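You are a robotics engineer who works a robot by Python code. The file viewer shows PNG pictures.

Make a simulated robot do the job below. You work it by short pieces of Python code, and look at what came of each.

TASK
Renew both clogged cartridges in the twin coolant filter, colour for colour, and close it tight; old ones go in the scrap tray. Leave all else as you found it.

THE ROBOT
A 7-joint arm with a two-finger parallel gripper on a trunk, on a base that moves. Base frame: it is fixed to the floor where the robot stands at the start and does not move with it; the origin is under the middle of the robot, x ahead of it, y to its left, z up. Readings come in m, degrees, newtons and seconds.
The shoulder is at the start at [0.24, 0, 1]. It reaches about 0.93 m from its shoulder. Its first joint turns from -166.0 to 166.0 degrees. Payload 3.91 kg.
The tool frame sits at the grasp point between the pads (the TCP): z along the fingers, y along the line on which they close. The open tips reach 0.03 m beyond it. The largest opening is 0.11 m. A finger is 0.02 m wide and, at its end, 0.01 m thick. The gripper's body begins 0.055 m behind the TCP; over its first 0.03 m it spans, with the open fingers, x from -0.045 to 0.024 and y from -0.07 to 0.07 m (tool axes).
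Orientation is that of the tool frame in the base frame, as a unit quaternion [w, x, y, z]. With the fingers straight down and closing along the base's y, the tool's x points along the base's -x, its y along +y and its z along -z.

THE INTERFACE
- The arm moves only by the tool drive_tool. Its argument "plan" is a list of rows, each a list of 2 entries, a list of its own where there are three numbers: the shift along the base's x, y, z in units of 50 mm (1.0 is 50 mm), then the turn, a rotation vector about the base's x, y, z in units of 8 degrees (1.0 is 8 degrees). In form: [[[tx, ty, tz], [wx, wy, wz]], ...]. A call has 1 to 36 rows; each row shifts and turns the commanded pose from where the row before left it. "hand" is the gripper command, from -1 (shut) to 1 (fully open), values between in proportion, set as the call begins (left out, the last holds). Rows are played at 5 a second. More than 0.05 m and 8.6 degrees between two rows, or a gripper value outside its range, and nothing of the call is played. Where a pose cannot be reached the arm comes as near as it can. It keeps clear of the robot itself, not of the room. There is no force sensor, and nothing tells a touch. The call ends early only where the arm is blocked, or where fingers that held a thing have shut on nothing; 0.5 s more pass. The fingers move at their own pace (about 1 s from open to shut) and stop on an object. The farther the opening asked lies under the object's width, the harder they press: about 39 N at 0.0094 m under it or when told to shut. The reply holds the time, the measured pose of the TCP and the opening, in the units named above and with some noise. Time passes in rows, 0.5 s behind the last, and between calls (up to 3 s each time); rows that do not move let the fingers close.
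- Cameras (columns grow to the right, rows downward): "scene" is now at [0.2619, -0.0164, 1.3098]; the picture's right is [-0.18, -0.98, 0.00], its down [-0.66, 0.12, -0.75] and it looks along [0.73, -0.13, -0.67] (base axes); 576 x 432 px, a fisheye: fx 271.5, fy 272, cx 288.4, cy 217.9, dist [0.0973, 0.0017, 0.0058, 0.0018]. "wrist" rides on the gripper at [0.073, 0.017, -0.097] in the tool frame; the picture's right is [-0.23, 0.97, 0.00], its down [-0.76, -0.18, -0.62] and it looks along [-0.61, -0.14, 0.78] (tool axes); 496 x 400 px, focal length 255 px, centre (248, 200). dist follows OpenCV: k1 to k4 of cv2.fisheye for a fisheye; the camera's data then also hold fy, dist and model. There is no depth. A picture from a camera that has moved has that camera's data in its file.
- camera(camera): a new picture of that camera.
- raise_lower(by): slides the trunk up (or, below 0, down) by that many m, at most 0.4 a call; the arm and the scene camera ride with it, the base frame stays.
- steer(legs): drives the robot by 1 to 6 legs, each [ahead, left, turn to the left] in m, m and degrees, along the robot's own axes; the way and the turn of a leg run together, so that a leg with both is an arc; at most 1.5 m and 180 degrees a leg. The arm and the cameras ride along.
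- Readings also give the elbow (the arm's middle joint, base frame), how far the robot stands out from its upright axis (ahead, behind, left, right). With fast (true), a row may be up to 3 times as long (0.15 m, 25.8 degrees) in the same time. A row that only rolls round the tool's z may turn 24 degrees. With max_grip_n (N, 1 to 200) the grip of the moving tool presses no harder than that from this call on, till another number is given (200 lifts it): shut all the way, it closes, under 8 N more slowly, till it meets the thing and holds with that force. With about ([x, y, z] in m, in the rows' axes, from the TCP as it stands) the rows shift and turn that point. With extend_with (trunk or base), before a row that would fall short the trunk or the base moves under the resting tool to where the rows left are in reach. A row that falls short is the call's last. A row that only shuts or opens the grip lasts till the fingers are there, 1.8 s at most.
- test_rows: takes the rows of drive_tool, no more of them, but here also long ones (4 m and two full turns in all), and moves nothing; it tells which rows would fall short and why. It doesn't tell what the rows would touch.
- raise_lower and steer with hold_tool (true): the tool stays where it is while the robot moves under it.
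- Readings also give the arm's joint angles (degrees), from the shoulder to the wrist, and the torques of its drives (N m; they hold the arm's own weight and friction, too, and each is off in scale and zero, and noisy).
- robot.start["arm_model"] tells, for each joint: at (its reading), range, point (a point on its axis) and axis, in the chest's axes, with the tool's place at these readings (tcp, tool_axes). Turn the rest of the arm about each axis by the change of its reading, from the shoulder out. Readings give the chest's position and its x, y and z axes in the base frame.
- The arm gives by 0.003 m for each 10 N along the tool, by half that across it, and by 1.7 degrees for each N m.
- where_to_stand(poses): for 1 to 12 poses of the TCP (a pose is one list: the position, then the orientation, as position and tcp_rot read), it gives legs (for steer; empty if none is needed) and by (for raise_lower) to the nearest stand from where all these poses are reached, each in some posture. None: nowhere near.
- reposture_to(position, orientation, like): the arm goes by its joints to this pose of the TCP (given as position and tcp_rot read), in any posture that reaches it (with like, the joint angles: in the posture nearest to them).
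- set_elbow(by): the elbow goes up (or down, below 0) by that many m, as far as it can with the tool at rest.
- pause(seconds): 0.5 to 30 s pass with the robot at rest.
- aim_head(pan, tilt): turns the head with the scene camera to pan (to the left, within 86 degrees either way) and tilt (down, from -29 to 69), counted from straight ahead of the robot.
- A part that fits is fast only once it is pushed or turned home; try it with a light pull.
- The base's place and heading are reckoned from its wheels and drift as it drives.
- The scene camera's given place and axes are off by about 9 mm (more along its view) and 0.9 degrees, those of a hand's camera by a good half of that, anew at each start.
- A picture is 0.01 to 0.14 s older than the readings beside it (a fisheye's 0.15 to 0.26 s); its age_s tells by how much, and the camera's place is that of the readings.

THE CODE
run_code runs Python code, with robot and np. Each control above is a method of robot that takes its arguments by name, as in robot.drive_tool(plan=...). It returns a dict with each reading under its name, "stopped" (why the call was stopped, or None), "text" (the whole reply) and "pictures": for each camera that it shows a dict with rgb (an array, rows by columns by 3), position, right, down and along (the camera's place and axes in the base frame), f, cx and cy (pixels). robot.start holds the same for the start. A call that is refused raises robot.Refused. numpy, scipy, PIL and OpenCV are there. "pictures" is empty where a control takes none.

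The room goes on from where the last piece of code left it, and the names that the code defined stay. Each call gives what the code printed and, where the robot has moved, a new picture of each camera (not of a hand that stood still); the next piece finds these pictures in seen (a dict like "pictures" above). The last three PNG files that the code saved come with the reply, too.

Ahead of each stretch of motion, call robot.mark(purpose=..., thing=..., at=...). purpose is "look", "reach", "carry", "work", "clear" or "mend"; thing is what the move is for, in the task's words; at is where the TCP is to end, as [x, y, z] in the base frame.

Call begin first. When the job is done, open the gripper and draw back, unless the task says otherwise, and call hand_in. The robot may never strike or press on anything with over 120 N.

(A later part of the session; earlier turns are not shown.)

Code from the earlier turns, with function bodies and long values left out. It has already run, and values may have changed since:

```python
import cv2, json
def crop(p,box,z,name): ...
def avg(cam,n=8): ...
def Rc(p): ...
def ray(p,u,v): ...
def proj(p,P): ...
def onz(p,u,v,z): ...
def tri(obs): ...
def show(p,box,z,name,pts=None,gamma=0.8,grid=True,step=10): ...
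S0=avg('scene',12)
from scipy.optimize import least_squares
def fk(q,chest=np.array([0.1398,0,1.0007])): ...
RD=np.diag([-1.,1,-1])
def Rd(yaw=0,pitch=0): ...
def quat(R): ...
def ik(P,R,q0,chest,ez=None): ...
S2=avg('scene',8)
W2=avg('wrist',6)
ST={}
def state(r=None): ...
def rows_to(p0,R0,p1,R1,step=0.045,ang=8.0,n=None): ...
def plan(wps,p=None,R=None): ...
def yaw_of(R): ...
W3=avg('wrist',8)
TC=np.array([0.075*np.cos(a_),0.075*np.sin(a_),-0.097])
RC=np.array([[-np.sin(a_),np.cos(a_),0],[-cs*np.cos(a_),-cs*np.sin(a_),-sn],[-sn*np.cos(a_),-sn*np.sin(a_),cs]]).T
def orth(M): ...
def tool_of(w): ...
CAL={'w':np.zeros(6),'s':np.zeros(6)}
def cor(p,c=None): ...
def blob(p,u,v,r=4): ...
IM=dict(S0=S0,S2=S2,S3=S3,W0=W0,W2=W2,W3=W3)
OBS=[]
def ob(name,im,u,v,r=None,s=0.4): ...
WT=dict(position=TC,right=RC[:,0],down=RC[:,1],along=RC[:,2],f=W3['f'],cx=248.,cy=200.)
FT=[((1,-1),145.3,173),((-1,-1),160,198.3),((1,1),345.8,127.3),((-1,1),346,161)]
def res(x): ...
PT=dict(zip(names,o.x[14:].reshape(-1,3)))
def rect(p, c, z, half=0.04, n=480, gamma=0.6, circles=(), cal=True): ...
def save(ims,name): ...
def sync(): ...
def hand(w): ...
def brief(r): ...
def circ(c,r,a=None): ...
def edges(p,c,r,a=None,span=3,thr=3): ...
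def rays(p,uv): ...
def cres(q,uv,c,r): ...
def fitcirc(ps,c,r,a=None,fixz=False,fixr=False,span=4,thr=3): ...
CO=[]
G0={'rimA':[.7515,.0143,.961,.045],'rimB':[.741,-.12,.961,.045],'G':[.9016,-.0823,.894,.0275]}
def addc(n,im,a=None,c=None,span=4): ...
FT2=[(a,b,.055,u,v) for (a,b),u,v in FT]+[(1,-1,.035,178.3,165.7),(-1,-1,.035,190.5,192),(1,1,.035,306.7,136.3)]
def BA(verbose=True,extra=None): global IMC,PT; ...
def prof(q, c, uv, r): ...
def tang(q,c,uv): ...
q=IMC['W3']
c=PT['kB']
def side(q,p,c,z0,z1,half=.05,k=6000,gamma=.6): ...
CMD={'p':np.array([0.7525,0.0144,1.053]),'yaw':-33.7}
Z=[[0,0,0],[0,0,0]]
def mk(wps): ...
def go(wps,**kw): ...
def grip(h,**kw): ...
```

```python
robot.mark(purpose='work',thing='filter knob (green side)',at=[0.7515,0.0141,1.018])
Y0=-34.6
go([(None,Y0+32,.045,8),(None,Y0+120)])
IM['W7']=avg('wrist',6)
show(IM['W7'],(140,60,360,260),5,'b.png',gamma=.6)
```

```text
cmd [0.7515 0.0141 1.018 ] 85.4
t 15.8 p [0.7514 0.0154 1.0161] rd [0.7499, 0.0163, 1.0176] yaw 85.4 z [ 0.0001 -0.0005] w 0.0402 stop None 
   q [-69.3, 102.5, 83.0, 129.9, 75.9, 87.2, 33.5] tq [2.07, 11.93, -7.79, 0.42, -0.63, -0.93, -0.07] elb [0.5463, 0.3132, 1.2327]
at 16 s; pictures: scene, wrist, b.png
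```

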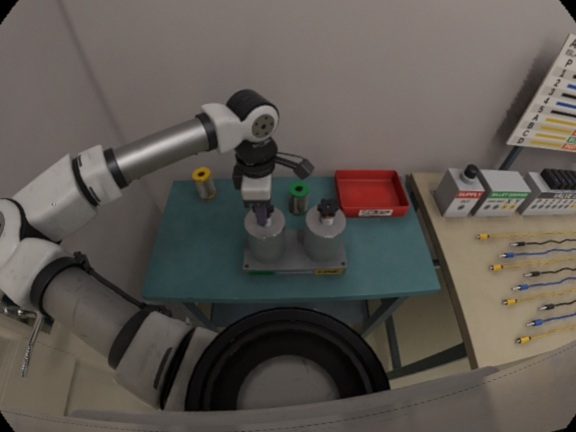

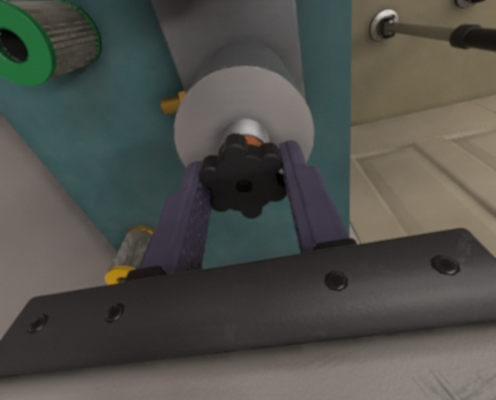

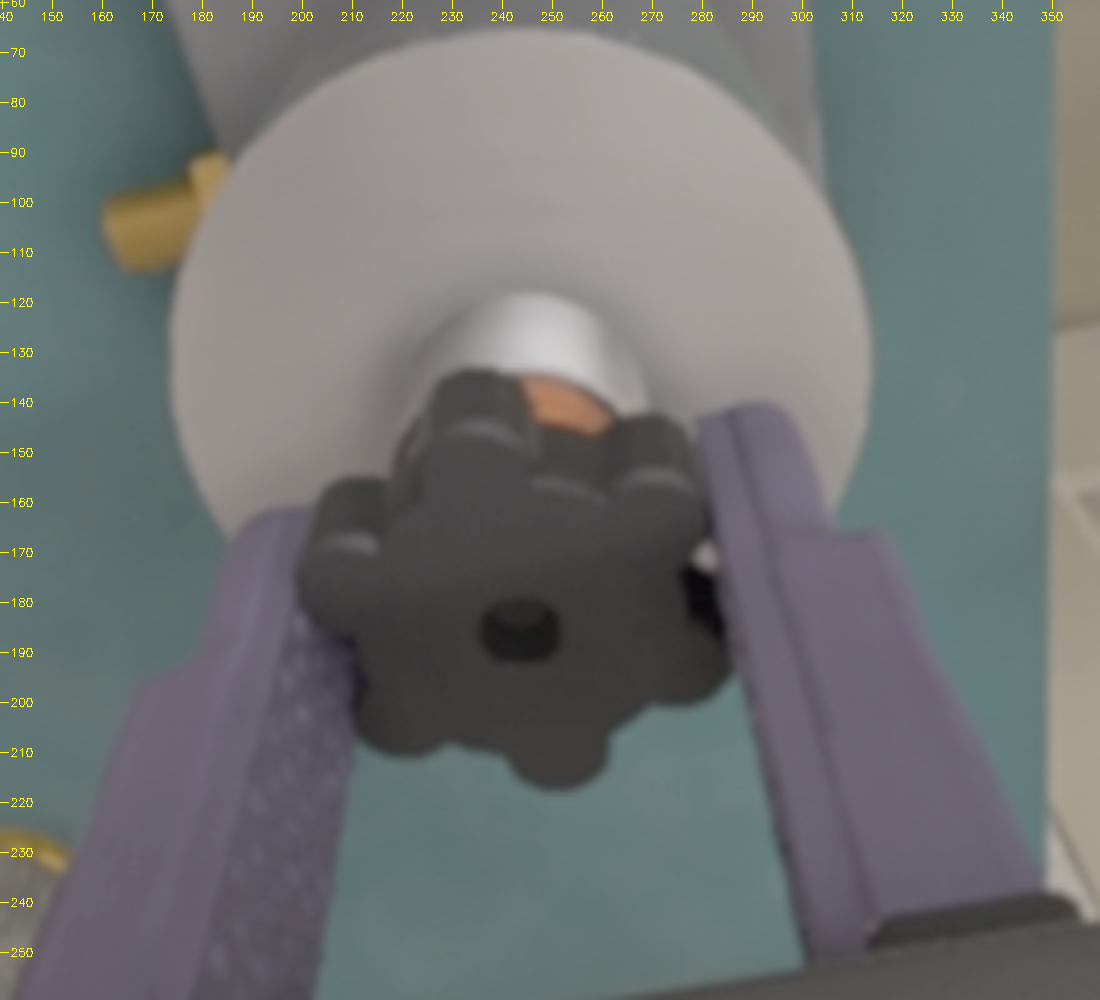

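```python
def intool(p):
    # picture with the camera placed in a frame at the TCP (z up, as at yaw 0)
    q=dict(p);q['position']=RD@TC;q['right'],q['down'],q['along']=(RD@RC).T;return q
def rimtool(p,z=-0.058,c=(0,0),a=np.arange(60,290,2),span=4):
    x,E,m=fitcirc([intool(p)],[c[0],c[1],z],.045,a,fixr=True,span=span);return x[:3],len(E[0]),round(m,2)
go([(None,Y0+300)])
IM['W8']=avg('wrist',6)
for k in('W5','W6','W7','W8'):print(k,rimtool(IM[k]))
show(IM['W8'],(140,60,360,260),5,'b.png',gamma=.6)
```

```text
cmd [0.7515 0.0141 1.018 ] 265.4
t 17.8 p [0.7502 0.0122 1.018 ] rd [0.7502, 0.0136, 1.0192] yaw -94.6 z [0.0006 0.0011] w 0.0402 stop None 
   q [-69.6, 108.3, 85.6, 130.0, 73.2, 81.6, -145.4] tq [-0.41, 11.89, -6.1, -0.74, -0.04, 0.06, -0.06] elb [0.5452, 0.3063, 1.2679]
W5 (array([ 0.0007,  0.0005, -0.0582]), 106, np.float64(0.1))
W6 (array([ 0.0003, -0.0002, -0.0585]), 110, np.float64(0.17))
W7 (array([ 0.    , -0.0004, -0.059 ]), 106, np.float64(0.18))
W8 (array([ 0.    , -0.0002, -0.0596]), 111, np.float64(0.21))
at 18 s; pictures: scene, wrist, b.png
```

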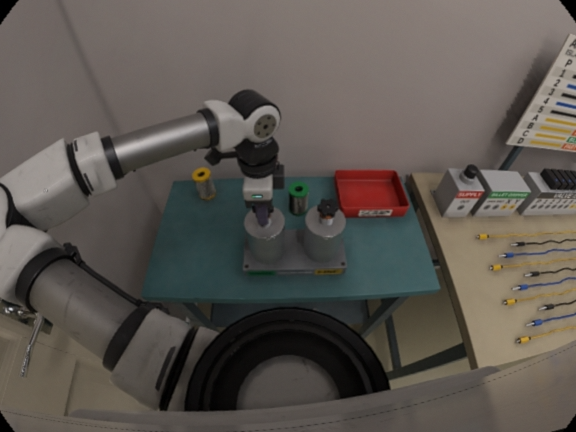

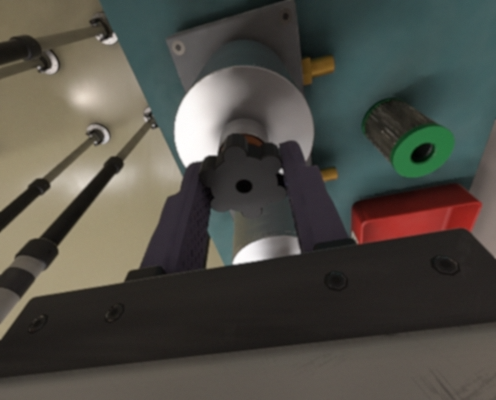

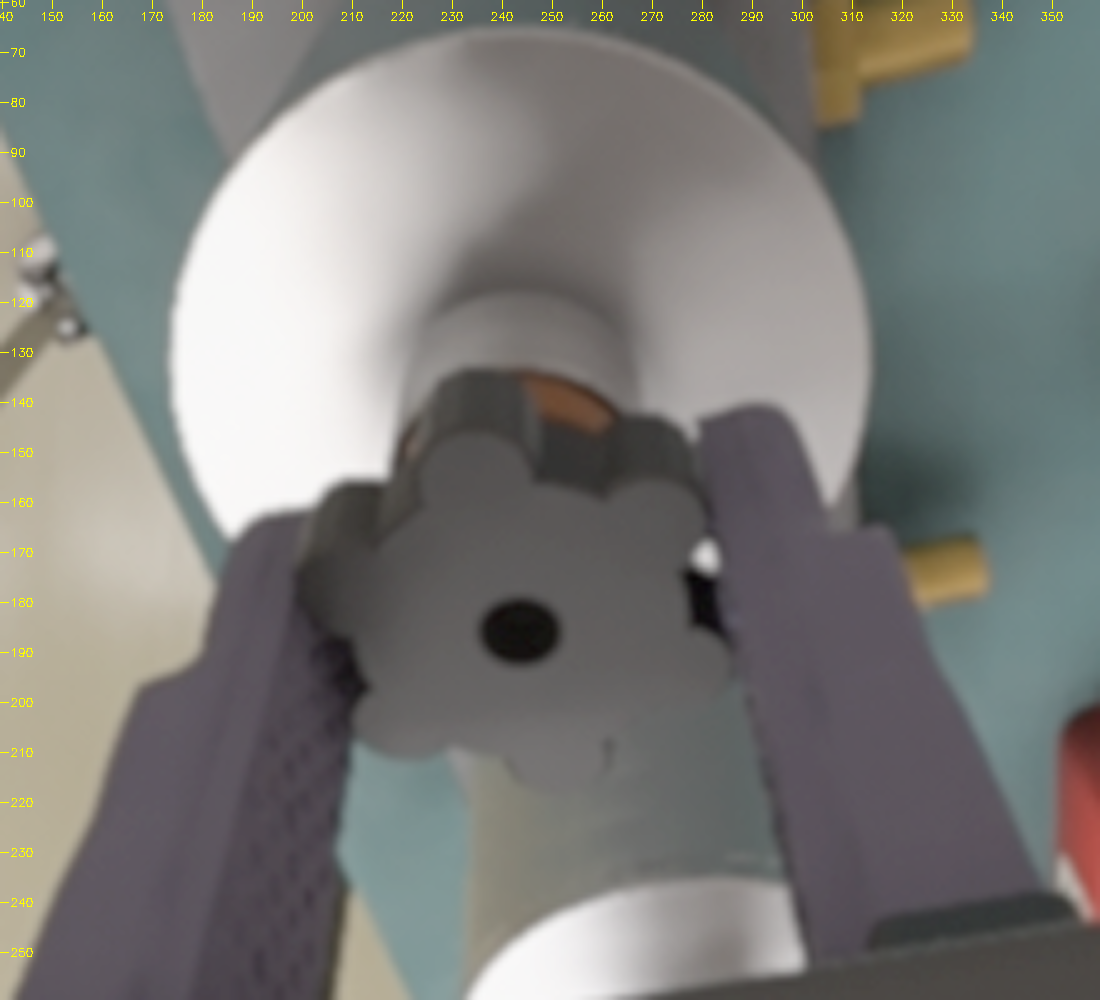

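```python
def go(wps,wait=False,quiet=False,**kw):
    rows,p,y=mk(wps);r=robot.drive_tool(plan=([Z] if wait else [])+rows,**kw);CMD['p'],CMD['yaw']=p,y
    if not quiet or r['stopped']: print('cmd',p,round(y,1),end=' ');brief(r)
    if r['stopped']:print(r['text']);raise RuntimeError('stopped')
    return r
AX=np.array([0.7515,0.0139])
def unscrew(ax,z,y0,pull=.002,deg=300):
    go([(None,y0),([*ax,z],None)],wait=True,hand=hand(.054),quiet=True)
    go([([*ax,z+.00125*deg/360+pull],y0+deg,.045,24)],wait=True,hand=-1,fast=True)
    w=avg('wrist',5);m=rimtool(w,z=-(z+.001-.9595));print('rim',m);return w,m[0]
IM['W9'],m=unscrew(AX,1.019,Y0)
show(IM['W9'],(140,60,360,260),4,'b.png',gamma=.6)
```

```text
cmd [0.7515 0.0139 1.022 ] 265.4 t 25.4 p [0.7514 0.0132 1.0185] rd [0.751, 0.015, 1.0205] yaw -94.4 z [-0.0029  0.    ] w 0.0402 stop None 
   q [-69.9, 110.4, 86.1, 129.8, 71.6, 80.1, -144.7] tq [-0.25, 12.33, -8.61, -1.68, -0.09, -0.01, 0.0] elb [0.5418, 0.3032, 1.2775]
rim (array([ 0.0006, -0.    , -0.0606]), 112, np.float64(0.19))
at 25 s; pictures: scene, wrist, b.png
```

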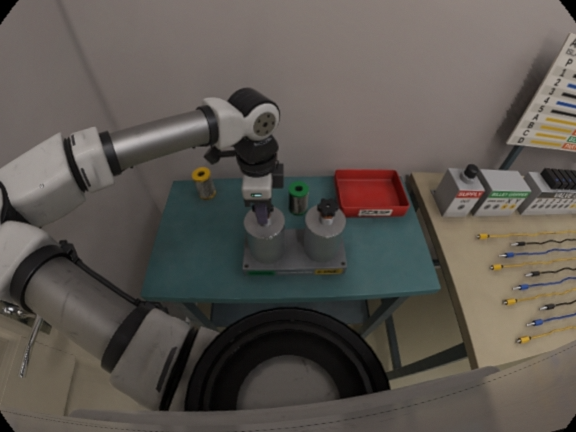

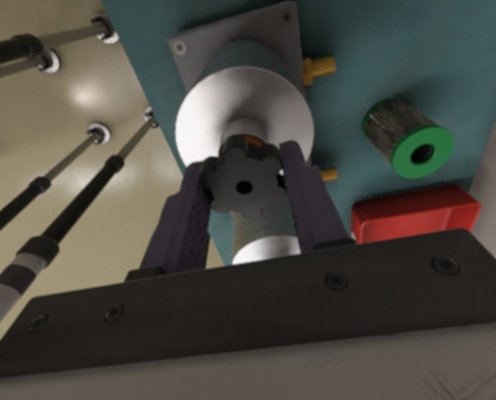

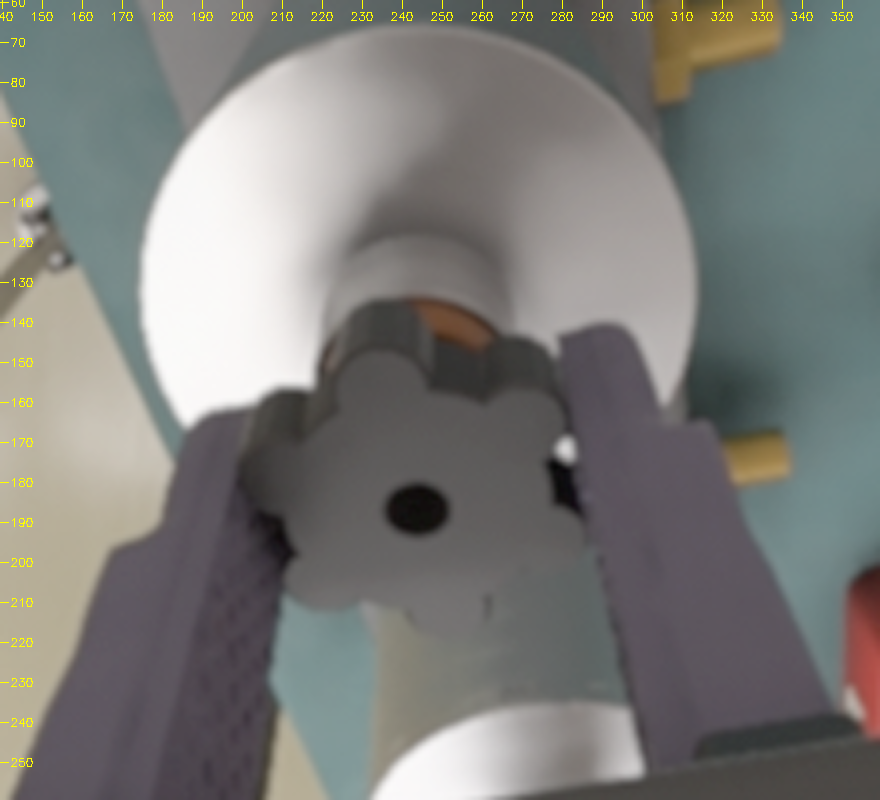

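```python
nA=2;last=-0.0606
for i in range(3):
    w,m=unscrew(AX,1.018+nA*.00104,Y0,pull=.003);nA+=1
    d=last-m[2];last=m[2];print(nA,'rise',d)
    if d>.002:break
show(w,(140,60,360,260),4,'b.png',gamma=.6)
```

```text
cmd [0.7515 0.0139 1.0241] 265.4 t 33.2 p [0.7507 0.0124 1.0204] rd [0.7511, 0.0136, 1.0202] yaw -94.3 z [-0.0017 -0.0015] w 0.0401 stop None 
   q [-69.7, 107.3, 84.7, 129.9, 73.2, 82.9, -145.6] tq [-0.3, 13.54, -9.57, -2.34, 0.12, 0.04, -0.07] elb [0.5436, 0.3092, 1.2578]
rim (array([ 0.0001, -0.0001, -0.0616]), 108, np.float64(0.2))
3 rise 0.0009936831190645035
cmd [0.7515 0.0139 1.0252] 265.4 t 41.3 p [0.7509 0.0134 1.0207] rd [0.7509, 0.0148, 1.0212] yaw -94.5 z [-0.0009  0.0007] w 0.0403 stop None 
   q [-70.0, 109.7, 85.5, 129.9, 71.9, 80.9, -144.9] tq [1.38, 12.55, -9.42, -1.71, -0.38, -0.6, -0.08] elb [0.5415, 0.304, 1.273]
rim (array([ 0.0008, -0.0001, -0.062 ]), 112, np.float64(0.19))
4 rise 0.0003930156038627411
cmd [0.7515 0.0139 1.0262] 265.4 t 48.9 p [0.751  0.0135 1.0253] rd [0.7513, 0.0135, 1.0245] yaw -94.5 z [-0.0039 -0.0051] w 0.0402 stop None 
   q [-69.9, 108.5, 84.7, 129.6, 72.1, 82.2, -145.0] tq [0.66, 12.36, -6.86, -1.61, -0.05, 0.09, 0.01] elb [0.5398, 0.3054, 1.2687]
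rim (array([-0.0001, -0.0003, -0.0659]), 110, np.float64(0.19))
5 rise 0.003955917400145663
at 49 s; pictures: scene, wrist, b.png
```

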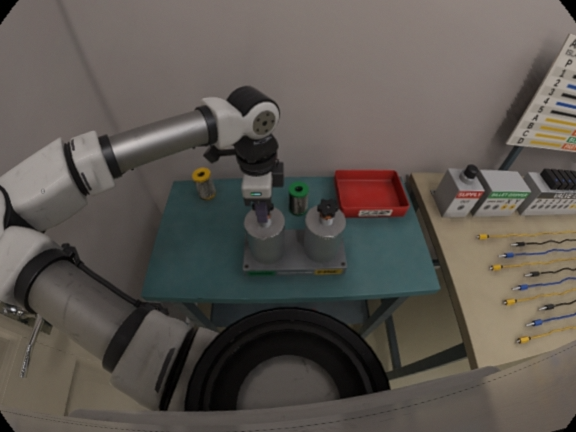

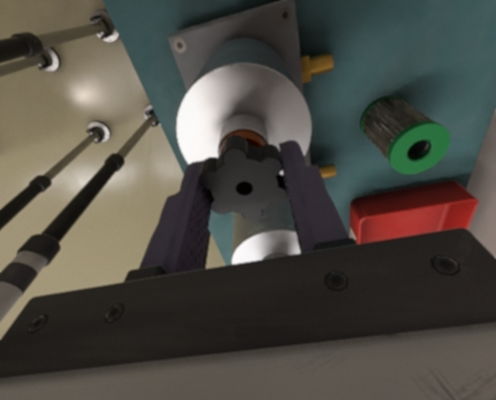

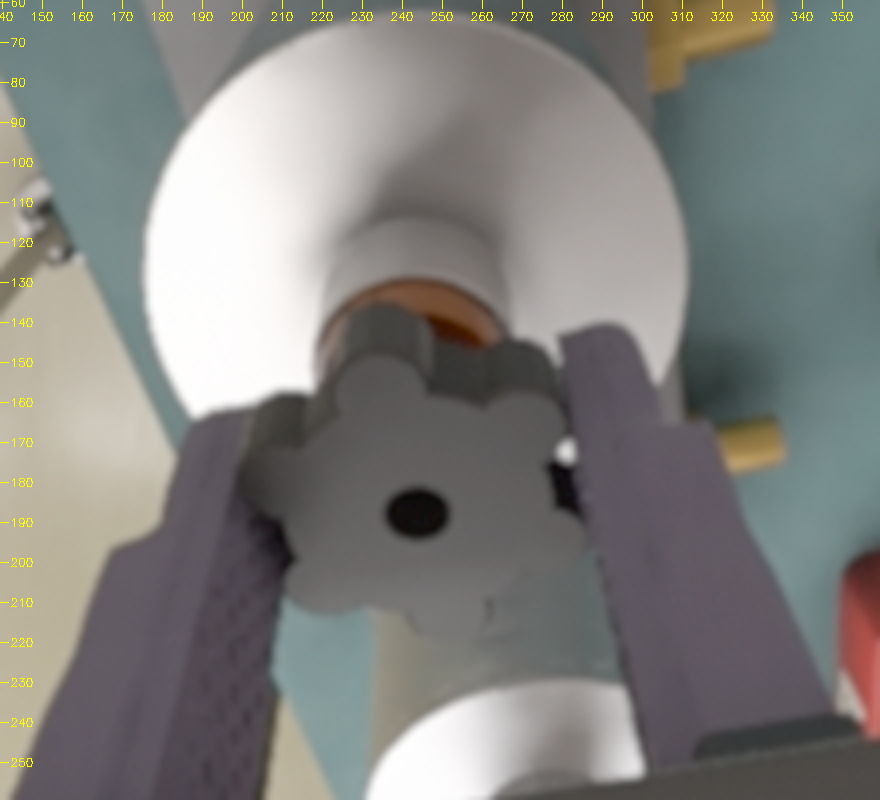

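```python
IM['W10']=w
robot.mark(purpose='carry',thing='filter knob (green side)',at=[0.76,0.18,0.836])
go([([*AX,1.046],None,.007),([*AX,1.068],None,.022)])
IM['W11']=avg('wrist',8);S=avg('scene',8)
print(rimtool(IM['W11'],z=-.108))
show(IM['W11'],(140,10,360,230),5,'b.png',gamma=.6)
show(S,(220,160,320,280),8,'a.png',gamma=.6)
```

```text
cmd [0.7515 0.0139 1.068 ] 265.4 t 50.1 p [0.7505 0.0125 1.0675] rd [0.7509, 0.0136, 1.0667] yaw -94.7 z [-0.0031 -0.0051] w 0.0402 stop None 
   q [-70.7, 110.5, 78.6, 127.5, 66.7, 86.1, -143.4] tq [0.54, 11.81, -6.39, -2.3, 0.01, 0.17, -0.02] elb [0.5347, 0.3016, 1.2837]
(array([-0.0005,  0.0001, -0.108 ]), 115, np.float64(0.09))
at 50 s; pictures: scene, wrist, b.png, a.png
```

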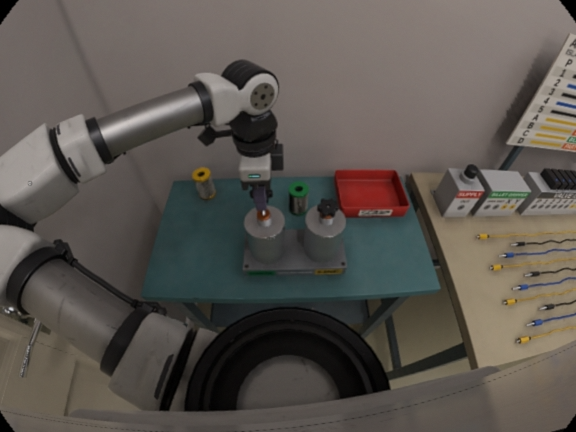

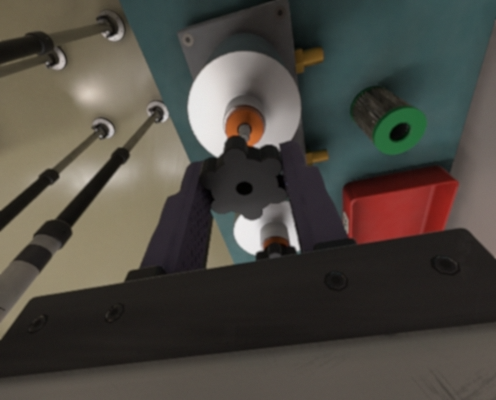

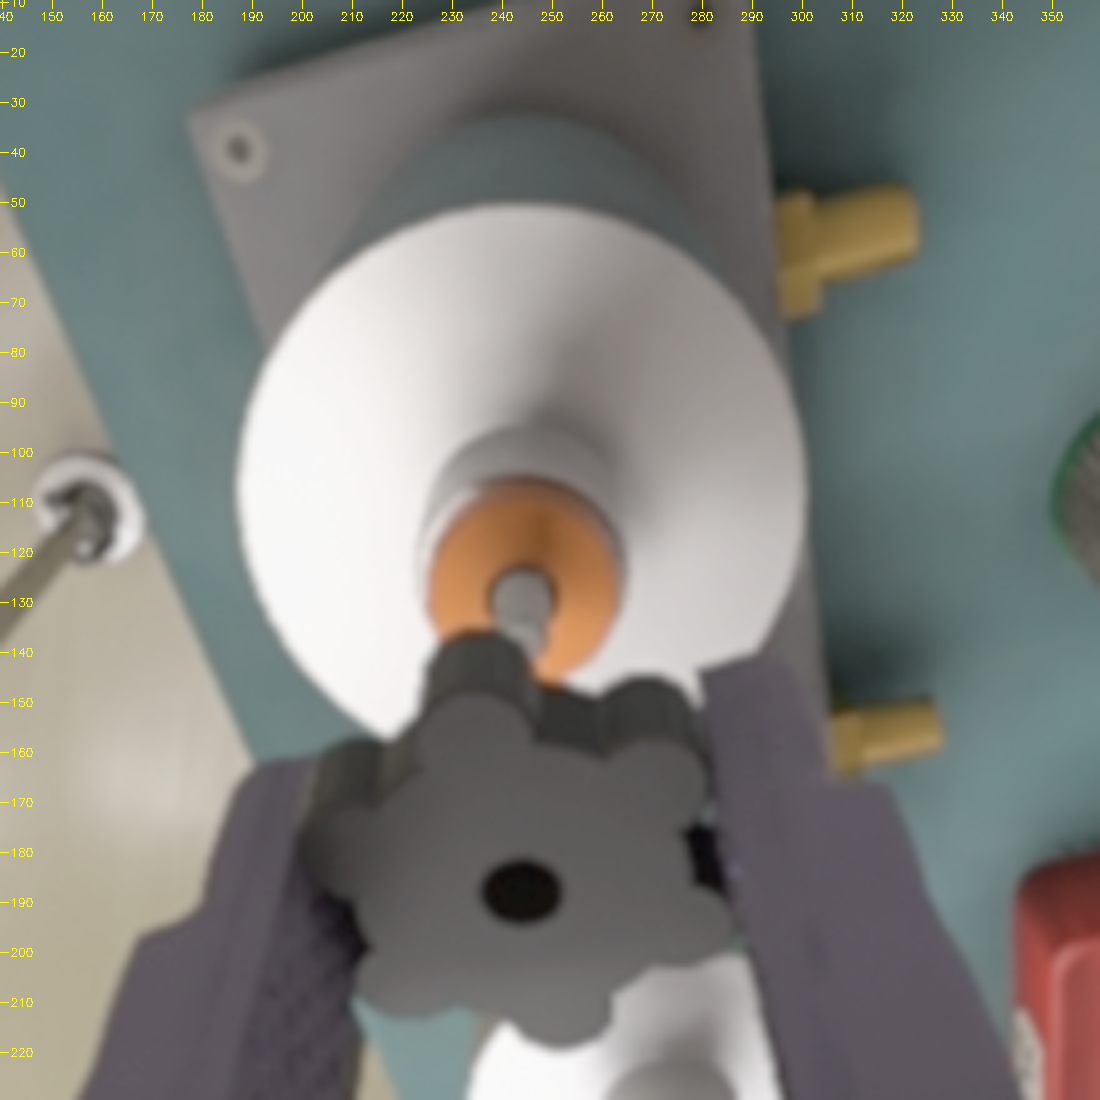

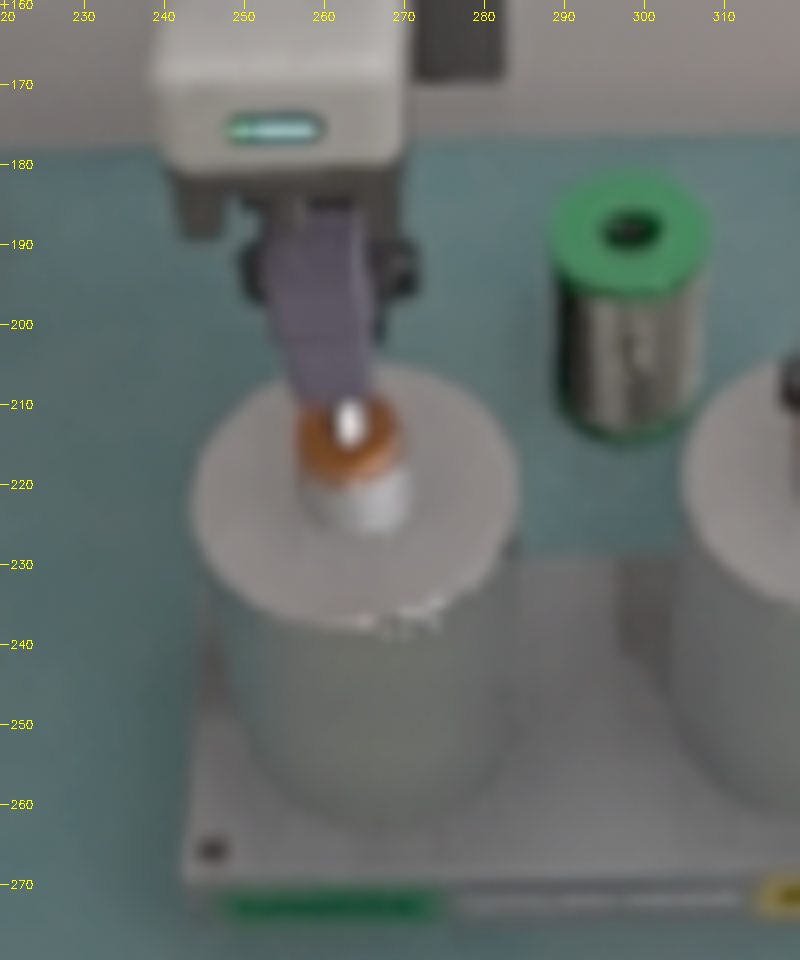

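```python
def auto(im,names,r=4):
    for n in names:
        u,v=proj(cor(IM[im]),PT[n])[0];b=blob(IM[im],u,v,r);print(im,n,round(u,1),round(v,1),np.array(b));OBS.append((n,im,b[0],b[1],.35))
auto('W5',['sFR','sBL']);auto('W8',['sFL','sBL']);auto('W11',['sFL','sBL'])
G0={'rimA':[*PT['rimA'],.045],'rimB':[*PT['rimB'],.045],'G':[*PT['G'],.0277]}
addc('rimA','W5',np.arange(30,260,4));addc('rimA','W7',np.arange(150,380,4));addc('rimA','W8',np.arange(-30,200,4));addc('rimA','W11',np.arange(-50,220,4))
addc('G','W5',np.arange(-110,60,5));addc('G','W8',np.arange(-130,30,5));addc('G','W11',np.arange(-130,30,5))
BA()
for im,a in(('W8',np.arange(70,190,5)),('W11',np.arange(70,190,5)),('W7',np.arange(110,230,5)),('W4',np.arange(90,210,5)),('W3',np.arange(120,240,5))):
    E=edges(IM[im],[*PT['G'][:2],.802],.0277,a,3);o=least_squares(lambda z:cres(IMC[im],E,[*PT['G'][:2],z[0]],.0277),[.8],loss='cauchy',f_scale=.4);print(im,o.x,len(E))
print(tri([(IMC['W7'],350.3,100),(IMC['S4'],230,296)]))
save([rect(IM['W7'],(.68,.0),.80,.1,500),rect(IM['W4'],(.68,.0),.80,.1,500),rect(IM['W3'],(.68,.0),.80,.1,500)],'a.png')
ch=np.array([.2903,-.0011,1.1499]);qn=np.array(ST['r']['joint angles'])
for P,y in(([.76,.17,.836],205),([.80,.17,.836],205),([.88,.12,.95],100),([.7515,.014,1.17],100),([.996,.198,.88],30),([.996,.198,1.12],30),([.93,-.3,.89],0)):
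    for ez in(1.2,1.28):
        q,e=ik(np.array(P),Rd(y),np.r_[qn[:6],120-y],ch,ez);print(P,q.round(0),round(e,1),fk(q,ch)[2][3])
```

```text
W5 sFR 107.5 170.8 [107.59 170.87]
W5 sBL 316.3 91.2 [315.88  92.2 ]
W8 sFL 178.1 44.0 [177.76  47.05]
W8 sBL 286.0 13.1 [285.14  15.96]
W11 sFL 187.5 36.8 [187.28  39.38]
W11 sBL 279.9 9.9 [279.61  12.33]
rimA W5 [0.7517 0.0133 0.9587 0.0449] 54 0.11
rimA W7 [0.7515 0.0146 0.9587 0.0445] 52 0.18
rimA W8 [0.7501 0.0123 0.9587 0.0449] 53 0.21
rimA W11 [0.7502 0.0122 0.9587 0.0452] 67 0.1
G W5 [ 0.9019 -0.0837  0.8892  0.028 ] 16 0.15
G W8 [ 0.9027 -0.0853  0.8892  0.0277] 32 0.13
G W11 [ 0.903  -0.0856  0.8892  0.0281] 32 0.17
cw [0.001  0.0006 0.0026 0.0092 0.0058 0.0111] sd [0.0003 0.0014 0.0018 0.002  0.0017 0.002 ] 
cs [-0.003   0.0015 -0.0018  0.0086  0.0058  0.0138] g [0.0097 0.028  0.0448 0.0277] cost 54.589515918952436
G [ 0.9026 -0.0837  0.89  ] [0.0008 0.0007 0.0027]
Y [0.9946 0.1973 0.89  ] [0.0027 0.0018 0.0027]
kA [0.7508 0.0139 1.0086] [0.0004 0.0004 0.0024]
kB [ 0.7399 -0.121   1.0086] [0.0006 0.0006 0.0024]
rimA [0.7509 0.0138 0.9597] [0.0003 0.0004 0.0024]
rimB [ 0.74  -0.121  0.96 ] [0.0004 0.0006 0.0024]
sBL [0.8046 0.0616 0.8414] [0.0005 0.0005 0.0026]
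sBR [ 0.7855 -0.1766  0.8414] [0.0007 0.0009 0.0026]
sFL [0.7054 0.0696 0.8414] [0.0005 0.0006 0.0026]
sFR [ 0.6863 -0.1684  0.8414] [0.0006 0.0008 0.0026]
tBR [ 1.0259 -0.4687  0.7854] [0.017  0.0053 0.0155]
tFR [ 0.5992 -0.4325  0.7932] [0.0034 0.0024 0.0054]
S0 [ 0.0001  0.0005 -0.0013 -0.0001  0.0007  0.0009]
S2 [ 0.     -0.0001 -0.      0.0005  0.0001 -0.    ]
S3 [-0.0001  0.0001  0.0001 -0.0002 -0.0002  0.0001]
S4 [ 0.     -0.      0.     -0.0001  0.     -0.    ]
W0 [-0.0004  0.0004 -0.     -0.0006 -0.0005  0.0001]
W11 [ 0.0003 -0.0012  0.0004  0.0008 -0.0004 -0.    ]
W2 [ 0.0003  0.0002  0.     -0.0005  0.0006  0.0002]
W3 [-0.0004  0.0003 -0.0001  0.0004 -0.0013 -0.0002]
W4 [-0.0005 -0.0004  0.0004  0.      0.0009  0.0007]
W5 [-0.0003 -0.0001 -0.0006 -0.0002  0.0009 -0.001 ]
W7 [ 0.0003  0.0001 -0.0015  0.0001  0.0001 -0.    ]
W8 [ 0.0004 -0.0008 -0.0004  0.0005 -0.0006  0.0005]
W8 [0.8015] 23
W11 [0.8018] 24
W7 [0.8015] 21
W4 [0.8018] 19
W3 [0.802] 22
(array([0.6395, 0.098 , 0.7939]), [array([-2.4, 18.2]), array([8.2, 2.7])])
[0.76, 0.17, 0.836] [-80. 100. 114. 120.  93.  64. -64.] 0.0 [0.4859 0.3441 1.2   ]
[0.76, 0.17, 0.836] [-71. 114. 126. 120.  83.  48. -63.] 0.0 [0.5262 0.3078 1.28  ]
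[0.8, 0.17, 0.836] [-74. 100. 114. 113.  89.  64. -61.] 0.0 [0.5192 0.3331 1.2   ]
[0.8, 0.17, 0.836] [-65. 115. 128. 113.  77.  47. -59.] 0.0 [0.5576 0.292  1.28  ]
[0.88, 0.12, 0.95] [-65.  99.  96. 103.  83.  82.  43.] 0.0 [0.5735 0.3067 1.2   ]
[0.88, 0.12, 0.95] [-62. 113. 109. 103.  70.  68.  47.] 0.0 [0.5797 0.2782 1.28  ]
[0.7515, 0.014, 1.17] [-60.  97.  57. 119.  66. 115.  14.] 0.0 [0.5916 0.2933 1.21  ]
[0.7515, 0.014, 1.17] [-68. 109.  63. 119.  60. 102.  21.] 0.0 [0.5479 0.2974 1.28  ]
[0.996, 0.198, 0.88] [-47. 101. 118.  66.  68.  69. 138.] 0.0 [0.6556 0.2396 1.2   ]
[0.996, 0.198, 0.88] [-36. 113. 147.  66.  37.  56. 149.] 0.0 [0.6806 0.1836 1.2616]
[0.996, 0.198, 1.12] [-47.  96.  69.  59.  96. 111. 138.] 0.0 [0.6587 0.2361 1.2   ]
[0.996, 0.198, 1.12] [-49. 112.  98.  59.  67.  95. 140.] 0.0 [0.6383 0.2278 1.28  ]
[0.93, -0.3, 0.89] [ -5. 100. 113.  73.  73.  71. 116.] 0.0 [ 0.7485 -0.0052  1.2   ]
[0.93, -0.3, 0.89] [  8. 116. 144.  73.  41.  55. 128.] 0.0 [ 0.7207 -0.07    1.2799]
at 50 s; pictures: a.png
```

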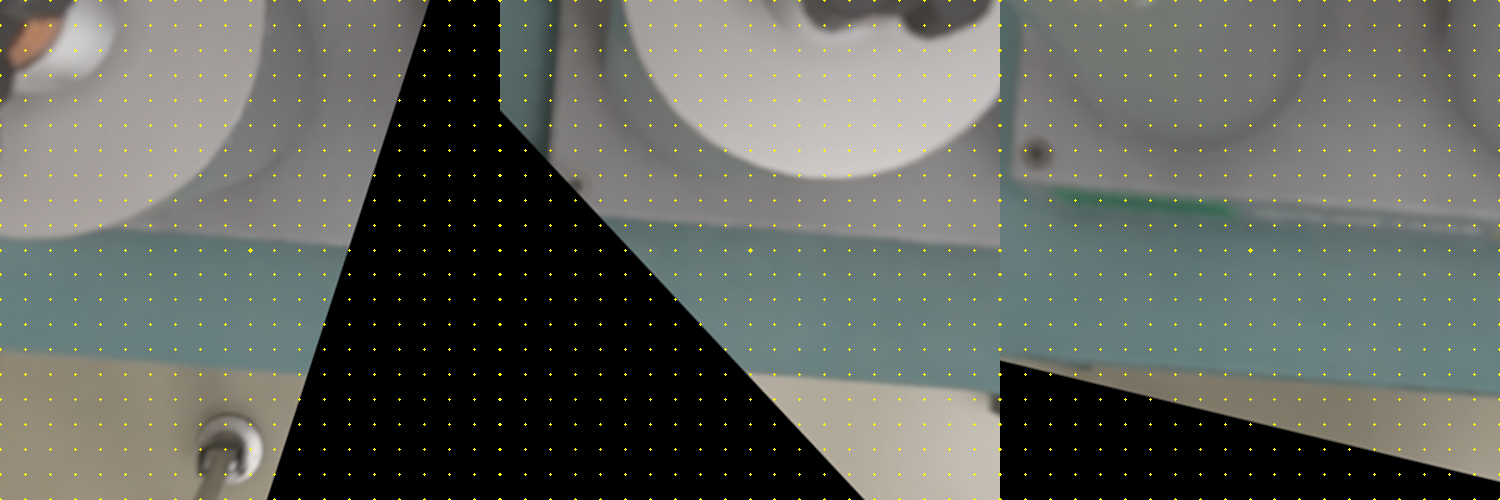

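```python
print('washer',fitcirc([IM['W11']],[.7502,.0122,.983],.015,np.arange(-40,220,4),fixr=True)[0::2])
def path(pts,yaw=None,rad=.05,vmax=.23,acc=.5,vend=None,dend=.012,vstart=None,dstart=.012,yspan=(0,1)):
    P=[CMD['p'].copy()]+[np.array(p,float) for p in pts];D=[P[0]]
    for i in range(1,len(P)-1):
        a,b=P[i-1]-P[i],P[i+1]-P[i];la,lb=np.linalg.norm(a),np.linalg.norm(b);rr=rad[i-1] if np.ndim(rad) else rad
        A=P[i]+a/la*min(rr,la*(1 if i==1 else .5));B=P[i]+b/lb*min(rr,lb*(1 if i==len(P)-2 else .5))
        D+=[(1-t)**2*A+2*t*(1-t)*P[i]+t*t*B for t in np.linspace(0,1,20)]
    D=np.array(D+[P[-1]]);s=np.r_[0,np.cumsum(np.linalg.norm(np.diff(D,axis=0),axis=1))];L=s[-1]
    g=np.linspace(0,L,1500);m=(g[1:]+g[:-1])/2
    v=np.minimum(vmax,np.sqrt(2*acc*np.minimum(m,L-m)))
    if vend:v=np.minimum(v,np.sqrt(vend**2+2*acc*np.clip(L-dend-m,0,None)))
    if vstart:v=np.minimum(v,np.sqrt(vstart**2+2*acc*np.clip(m-dstart,0,None)))
    T=np.r_[0,np.cumsum(np.diff(g)/v)];n=int(np.ceil(T[-1]/.2));dy=0 if yaw is None else yaw-CMD['yaw']
    n=max(n,int(np.ceil(abs(dy)/8.4/(yspan[1]-yspan[0]))))
    tt=np.linspace(0,1,n+1);ss=np.interp(tt*T[-1],T,g);Q=np.stack([np.interp(ss,s,D[:,k]) for k in range(3)],1)
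    Y=CMD['yaw']+dy*np.clip((tt-yspan[0])/(yspan[1]-yspan[0]),0,1)
    return [(q,y,.0499,8.55) for q,y in zip(Q[1:],Y[1:])]
KA=np.array([.755,.15])
go(path([[*KA,1.062],[*KA,.8385]],rad=.08,vend=.04))
go([([*KA,.8335],None,.003)])
w=avg('wrist',5);show(w,(140,60,360,260),4,'b.png',gamma=.6)
```

```text
washer (array([0.7507, 0.0104, 0.9751, 0.015 ]), np.float64(0.2003407567479238))
cmd [0.755  0.15   0.8385] 265.4 t 52.9 p [0.7556 0.1482 0.837 ] rd [0.7547, 0.15, 0.8359] yaw -94.8 z [-0.0034 -0.0044] w 0.0402 stop None 
   q [-82.5, 90.7, 107.7, 122.2, 98.7, 74.7, -126.2] tq [-0.26, 14.47, -7.53, 2.44, 0.04, 0.09, 0.0] elb [0.4732, 0.3519, 1.1416]
cmd [0.755  0.15   0.8335] 265.4 t 53.6 p [0.7548 0.1495 0.8324] rd [0.7556, 0.1494, 0.8322] yaw -94.7 z [-0.0033 -0.0045] w 0.0402 stop None 
   q [-82.4, 90.4, 108.2, 122.0, 99.3, 74.4, -126.2] tq [0.15, 13.65, -7.31, 2.19, 0.12, 0.02, -0.07] elb [0.4731, 0.3507, 1.1402]
at 54 s; pictures: scene, wrist, b.png
```

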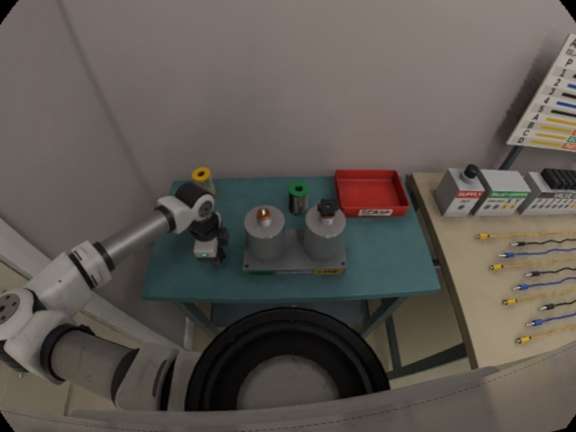

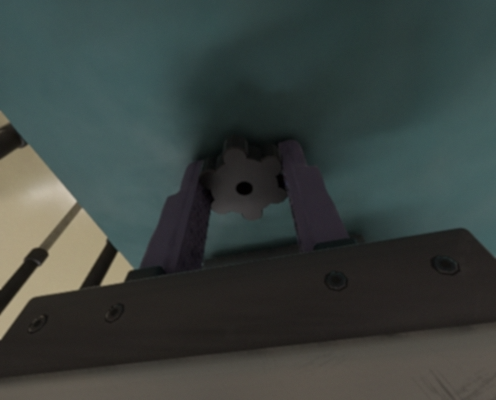

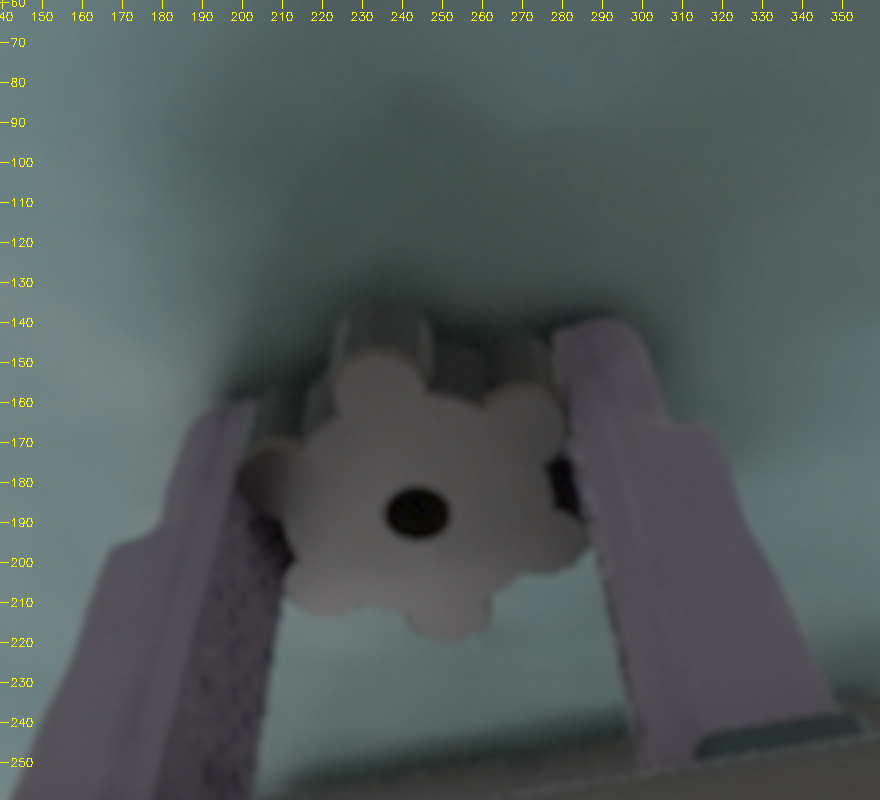

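```python
q=cor(S2)
for uv in((38,315),(23,376),(20,310)):
    d=ray(q,*uv);print([ (q['position']+d*(y-q['position'][1])/d[1]).round(3) for y in(.44,.50)])
go([([*KA,.831],None,.003)])
w=avg('wrist',5);print(blob(w,244,187.5,11),blob(IM['W11'],244,187.5,11))
```

```text
[array([0.529, 0.44 , 1.034]), array([0.547, 0.5  , 0.979])]
[array([0.42 , 0.44 , 1.033]), array([0.423, 0.5  , 0.978])]
[array([0.523, 0.44 , 1.077]), array([0.54 , 0.5  , 1.028])]
cmd [0.755 0.15  0.831] 265.4 t 54.2 p [0.7546 0.1503 0.8307] rd [0.7549, 0.152, 0.8321] yaw -94.8 z [-0.0034 -0.0046] w 0.0402 stop None 
   q [-82.3, 90.2, 108.5, 121.9, 99.6, 74.2, -126.2] tq [0.21, 13.5, -7.13, 2.07, 0.12, 0.02, -0.04] elb [0.4717, 0.3513, 1.1401]
(np.float64(243.97), np.float64(187.86)) (np.float64(243.91), np.float64(187.86))
at 54 s; pictures: scene, wrist
```

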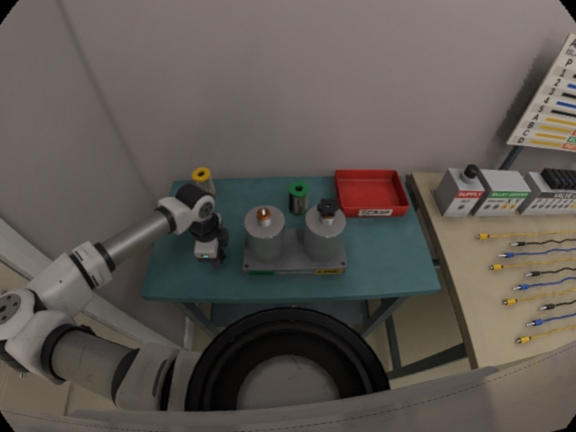

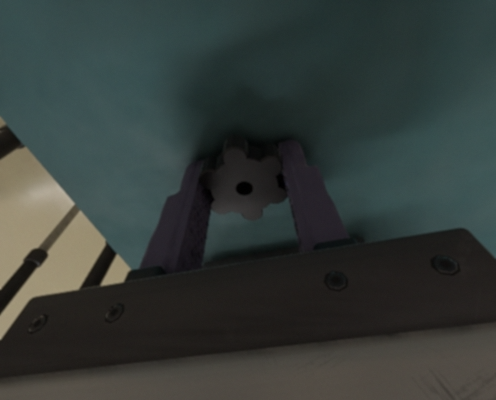

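```python
go([([*KA,.828],None,.0031)])
w=avg('wrist',5);print(blob(w,244,187.5,11))
```

```text
cmd [0.755 0.15  0.828] 265.4 t 54.7 p [0.7547 0.1483 0.8297] rd [0.7548, 0.1519, 0.832] yaw -94.8 z [-0.001  -0.0007] w 0.0402 stop None 
   q [-82.3, 90.2, 108.6, 121.9, 99.9, 74.2, -126.4] tq [0.46, 12.85, -4.9, 1.8, 0.35, -0.03, -0.1] elb [0.4717, 0.3513, 1.1401]
(np.float64(243.97), np.float64(187.86))
at 55 s; pictures: scene, wrist
```

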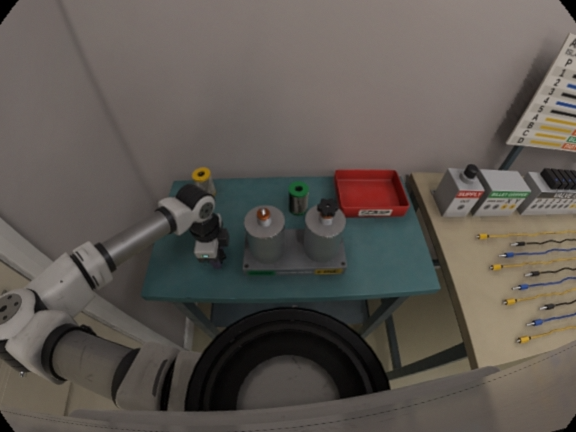

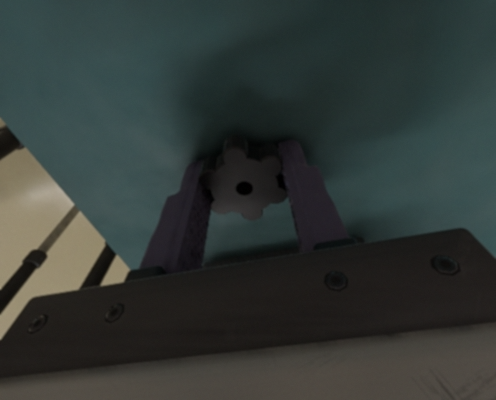

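```python
robot.mark(purpose='clear',thing='filter knob (green side)',at=[*KA,.86])
go([([*KA,.8305],None),(None,None),(None,None)],hand=hand(.056))
w=avg('wrist',5);show(w,(140,60,360,260),4,'a.png',gamma=.5)
AX=np.array([0.7513,0.014])
robot.mark(purpose='reach',thing='filter bowl (green side)',at=[*AX,.995])
go(path([[*KA,1.065],[*AX,1.065],[*AX,1.03]],rad=[.07,.02]))
IM['W12']=avg('wrist',8);S=avg('scene',8)
m=rimtool(IM['W12'],z=-.07);print(m)
show(IM['W12'],(140,40,360,240),5,'b.png',gamma=.6)
show(S,(180,180,300,290),8,'c.png',gamma=.6)
```

```text
cmd [0.755  0.15   0.8305] 265.4 t 55.4 p [0.7548 0.1484 0.8296] rd [0.7549, 0.152, 0.832] yaw -94.8 z [-0.0009 -0.0002] w 0.0563 stop None 
   q [-82.3, 90.2, 108.6, 122.0, 99.9, 74.2, -126.4] tq [0.09, 12.75, -6.33, 2.25, 0.02, 0.01, -0.01] elb [0.4717, 0.3513, 1.1401]
cmd [0.7513 0.014  1.03  ] 265.4 t 58.1 p [0.7527 0.0129 1.0272] rd [0.7524, 0.0131, 1.0278] yaw -94.7 z [-0.0009  0.0001] w 0.0564 stop None 
   q [-69.8, 108.6, 84.0, 129.5, 71.8, 82.8, -145.0] tq [-0.54, 11.39, -6.67, -1.21, 0.12, 0.07, 0.02] elb [0.5443, 0.3082, 1.2679]
(array([-0.001 , -0.0005, -0.0685]), 107, np.float64(0.17))
at 58 s; pictures: scene, wrist, a.png, b.png, c.png
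```

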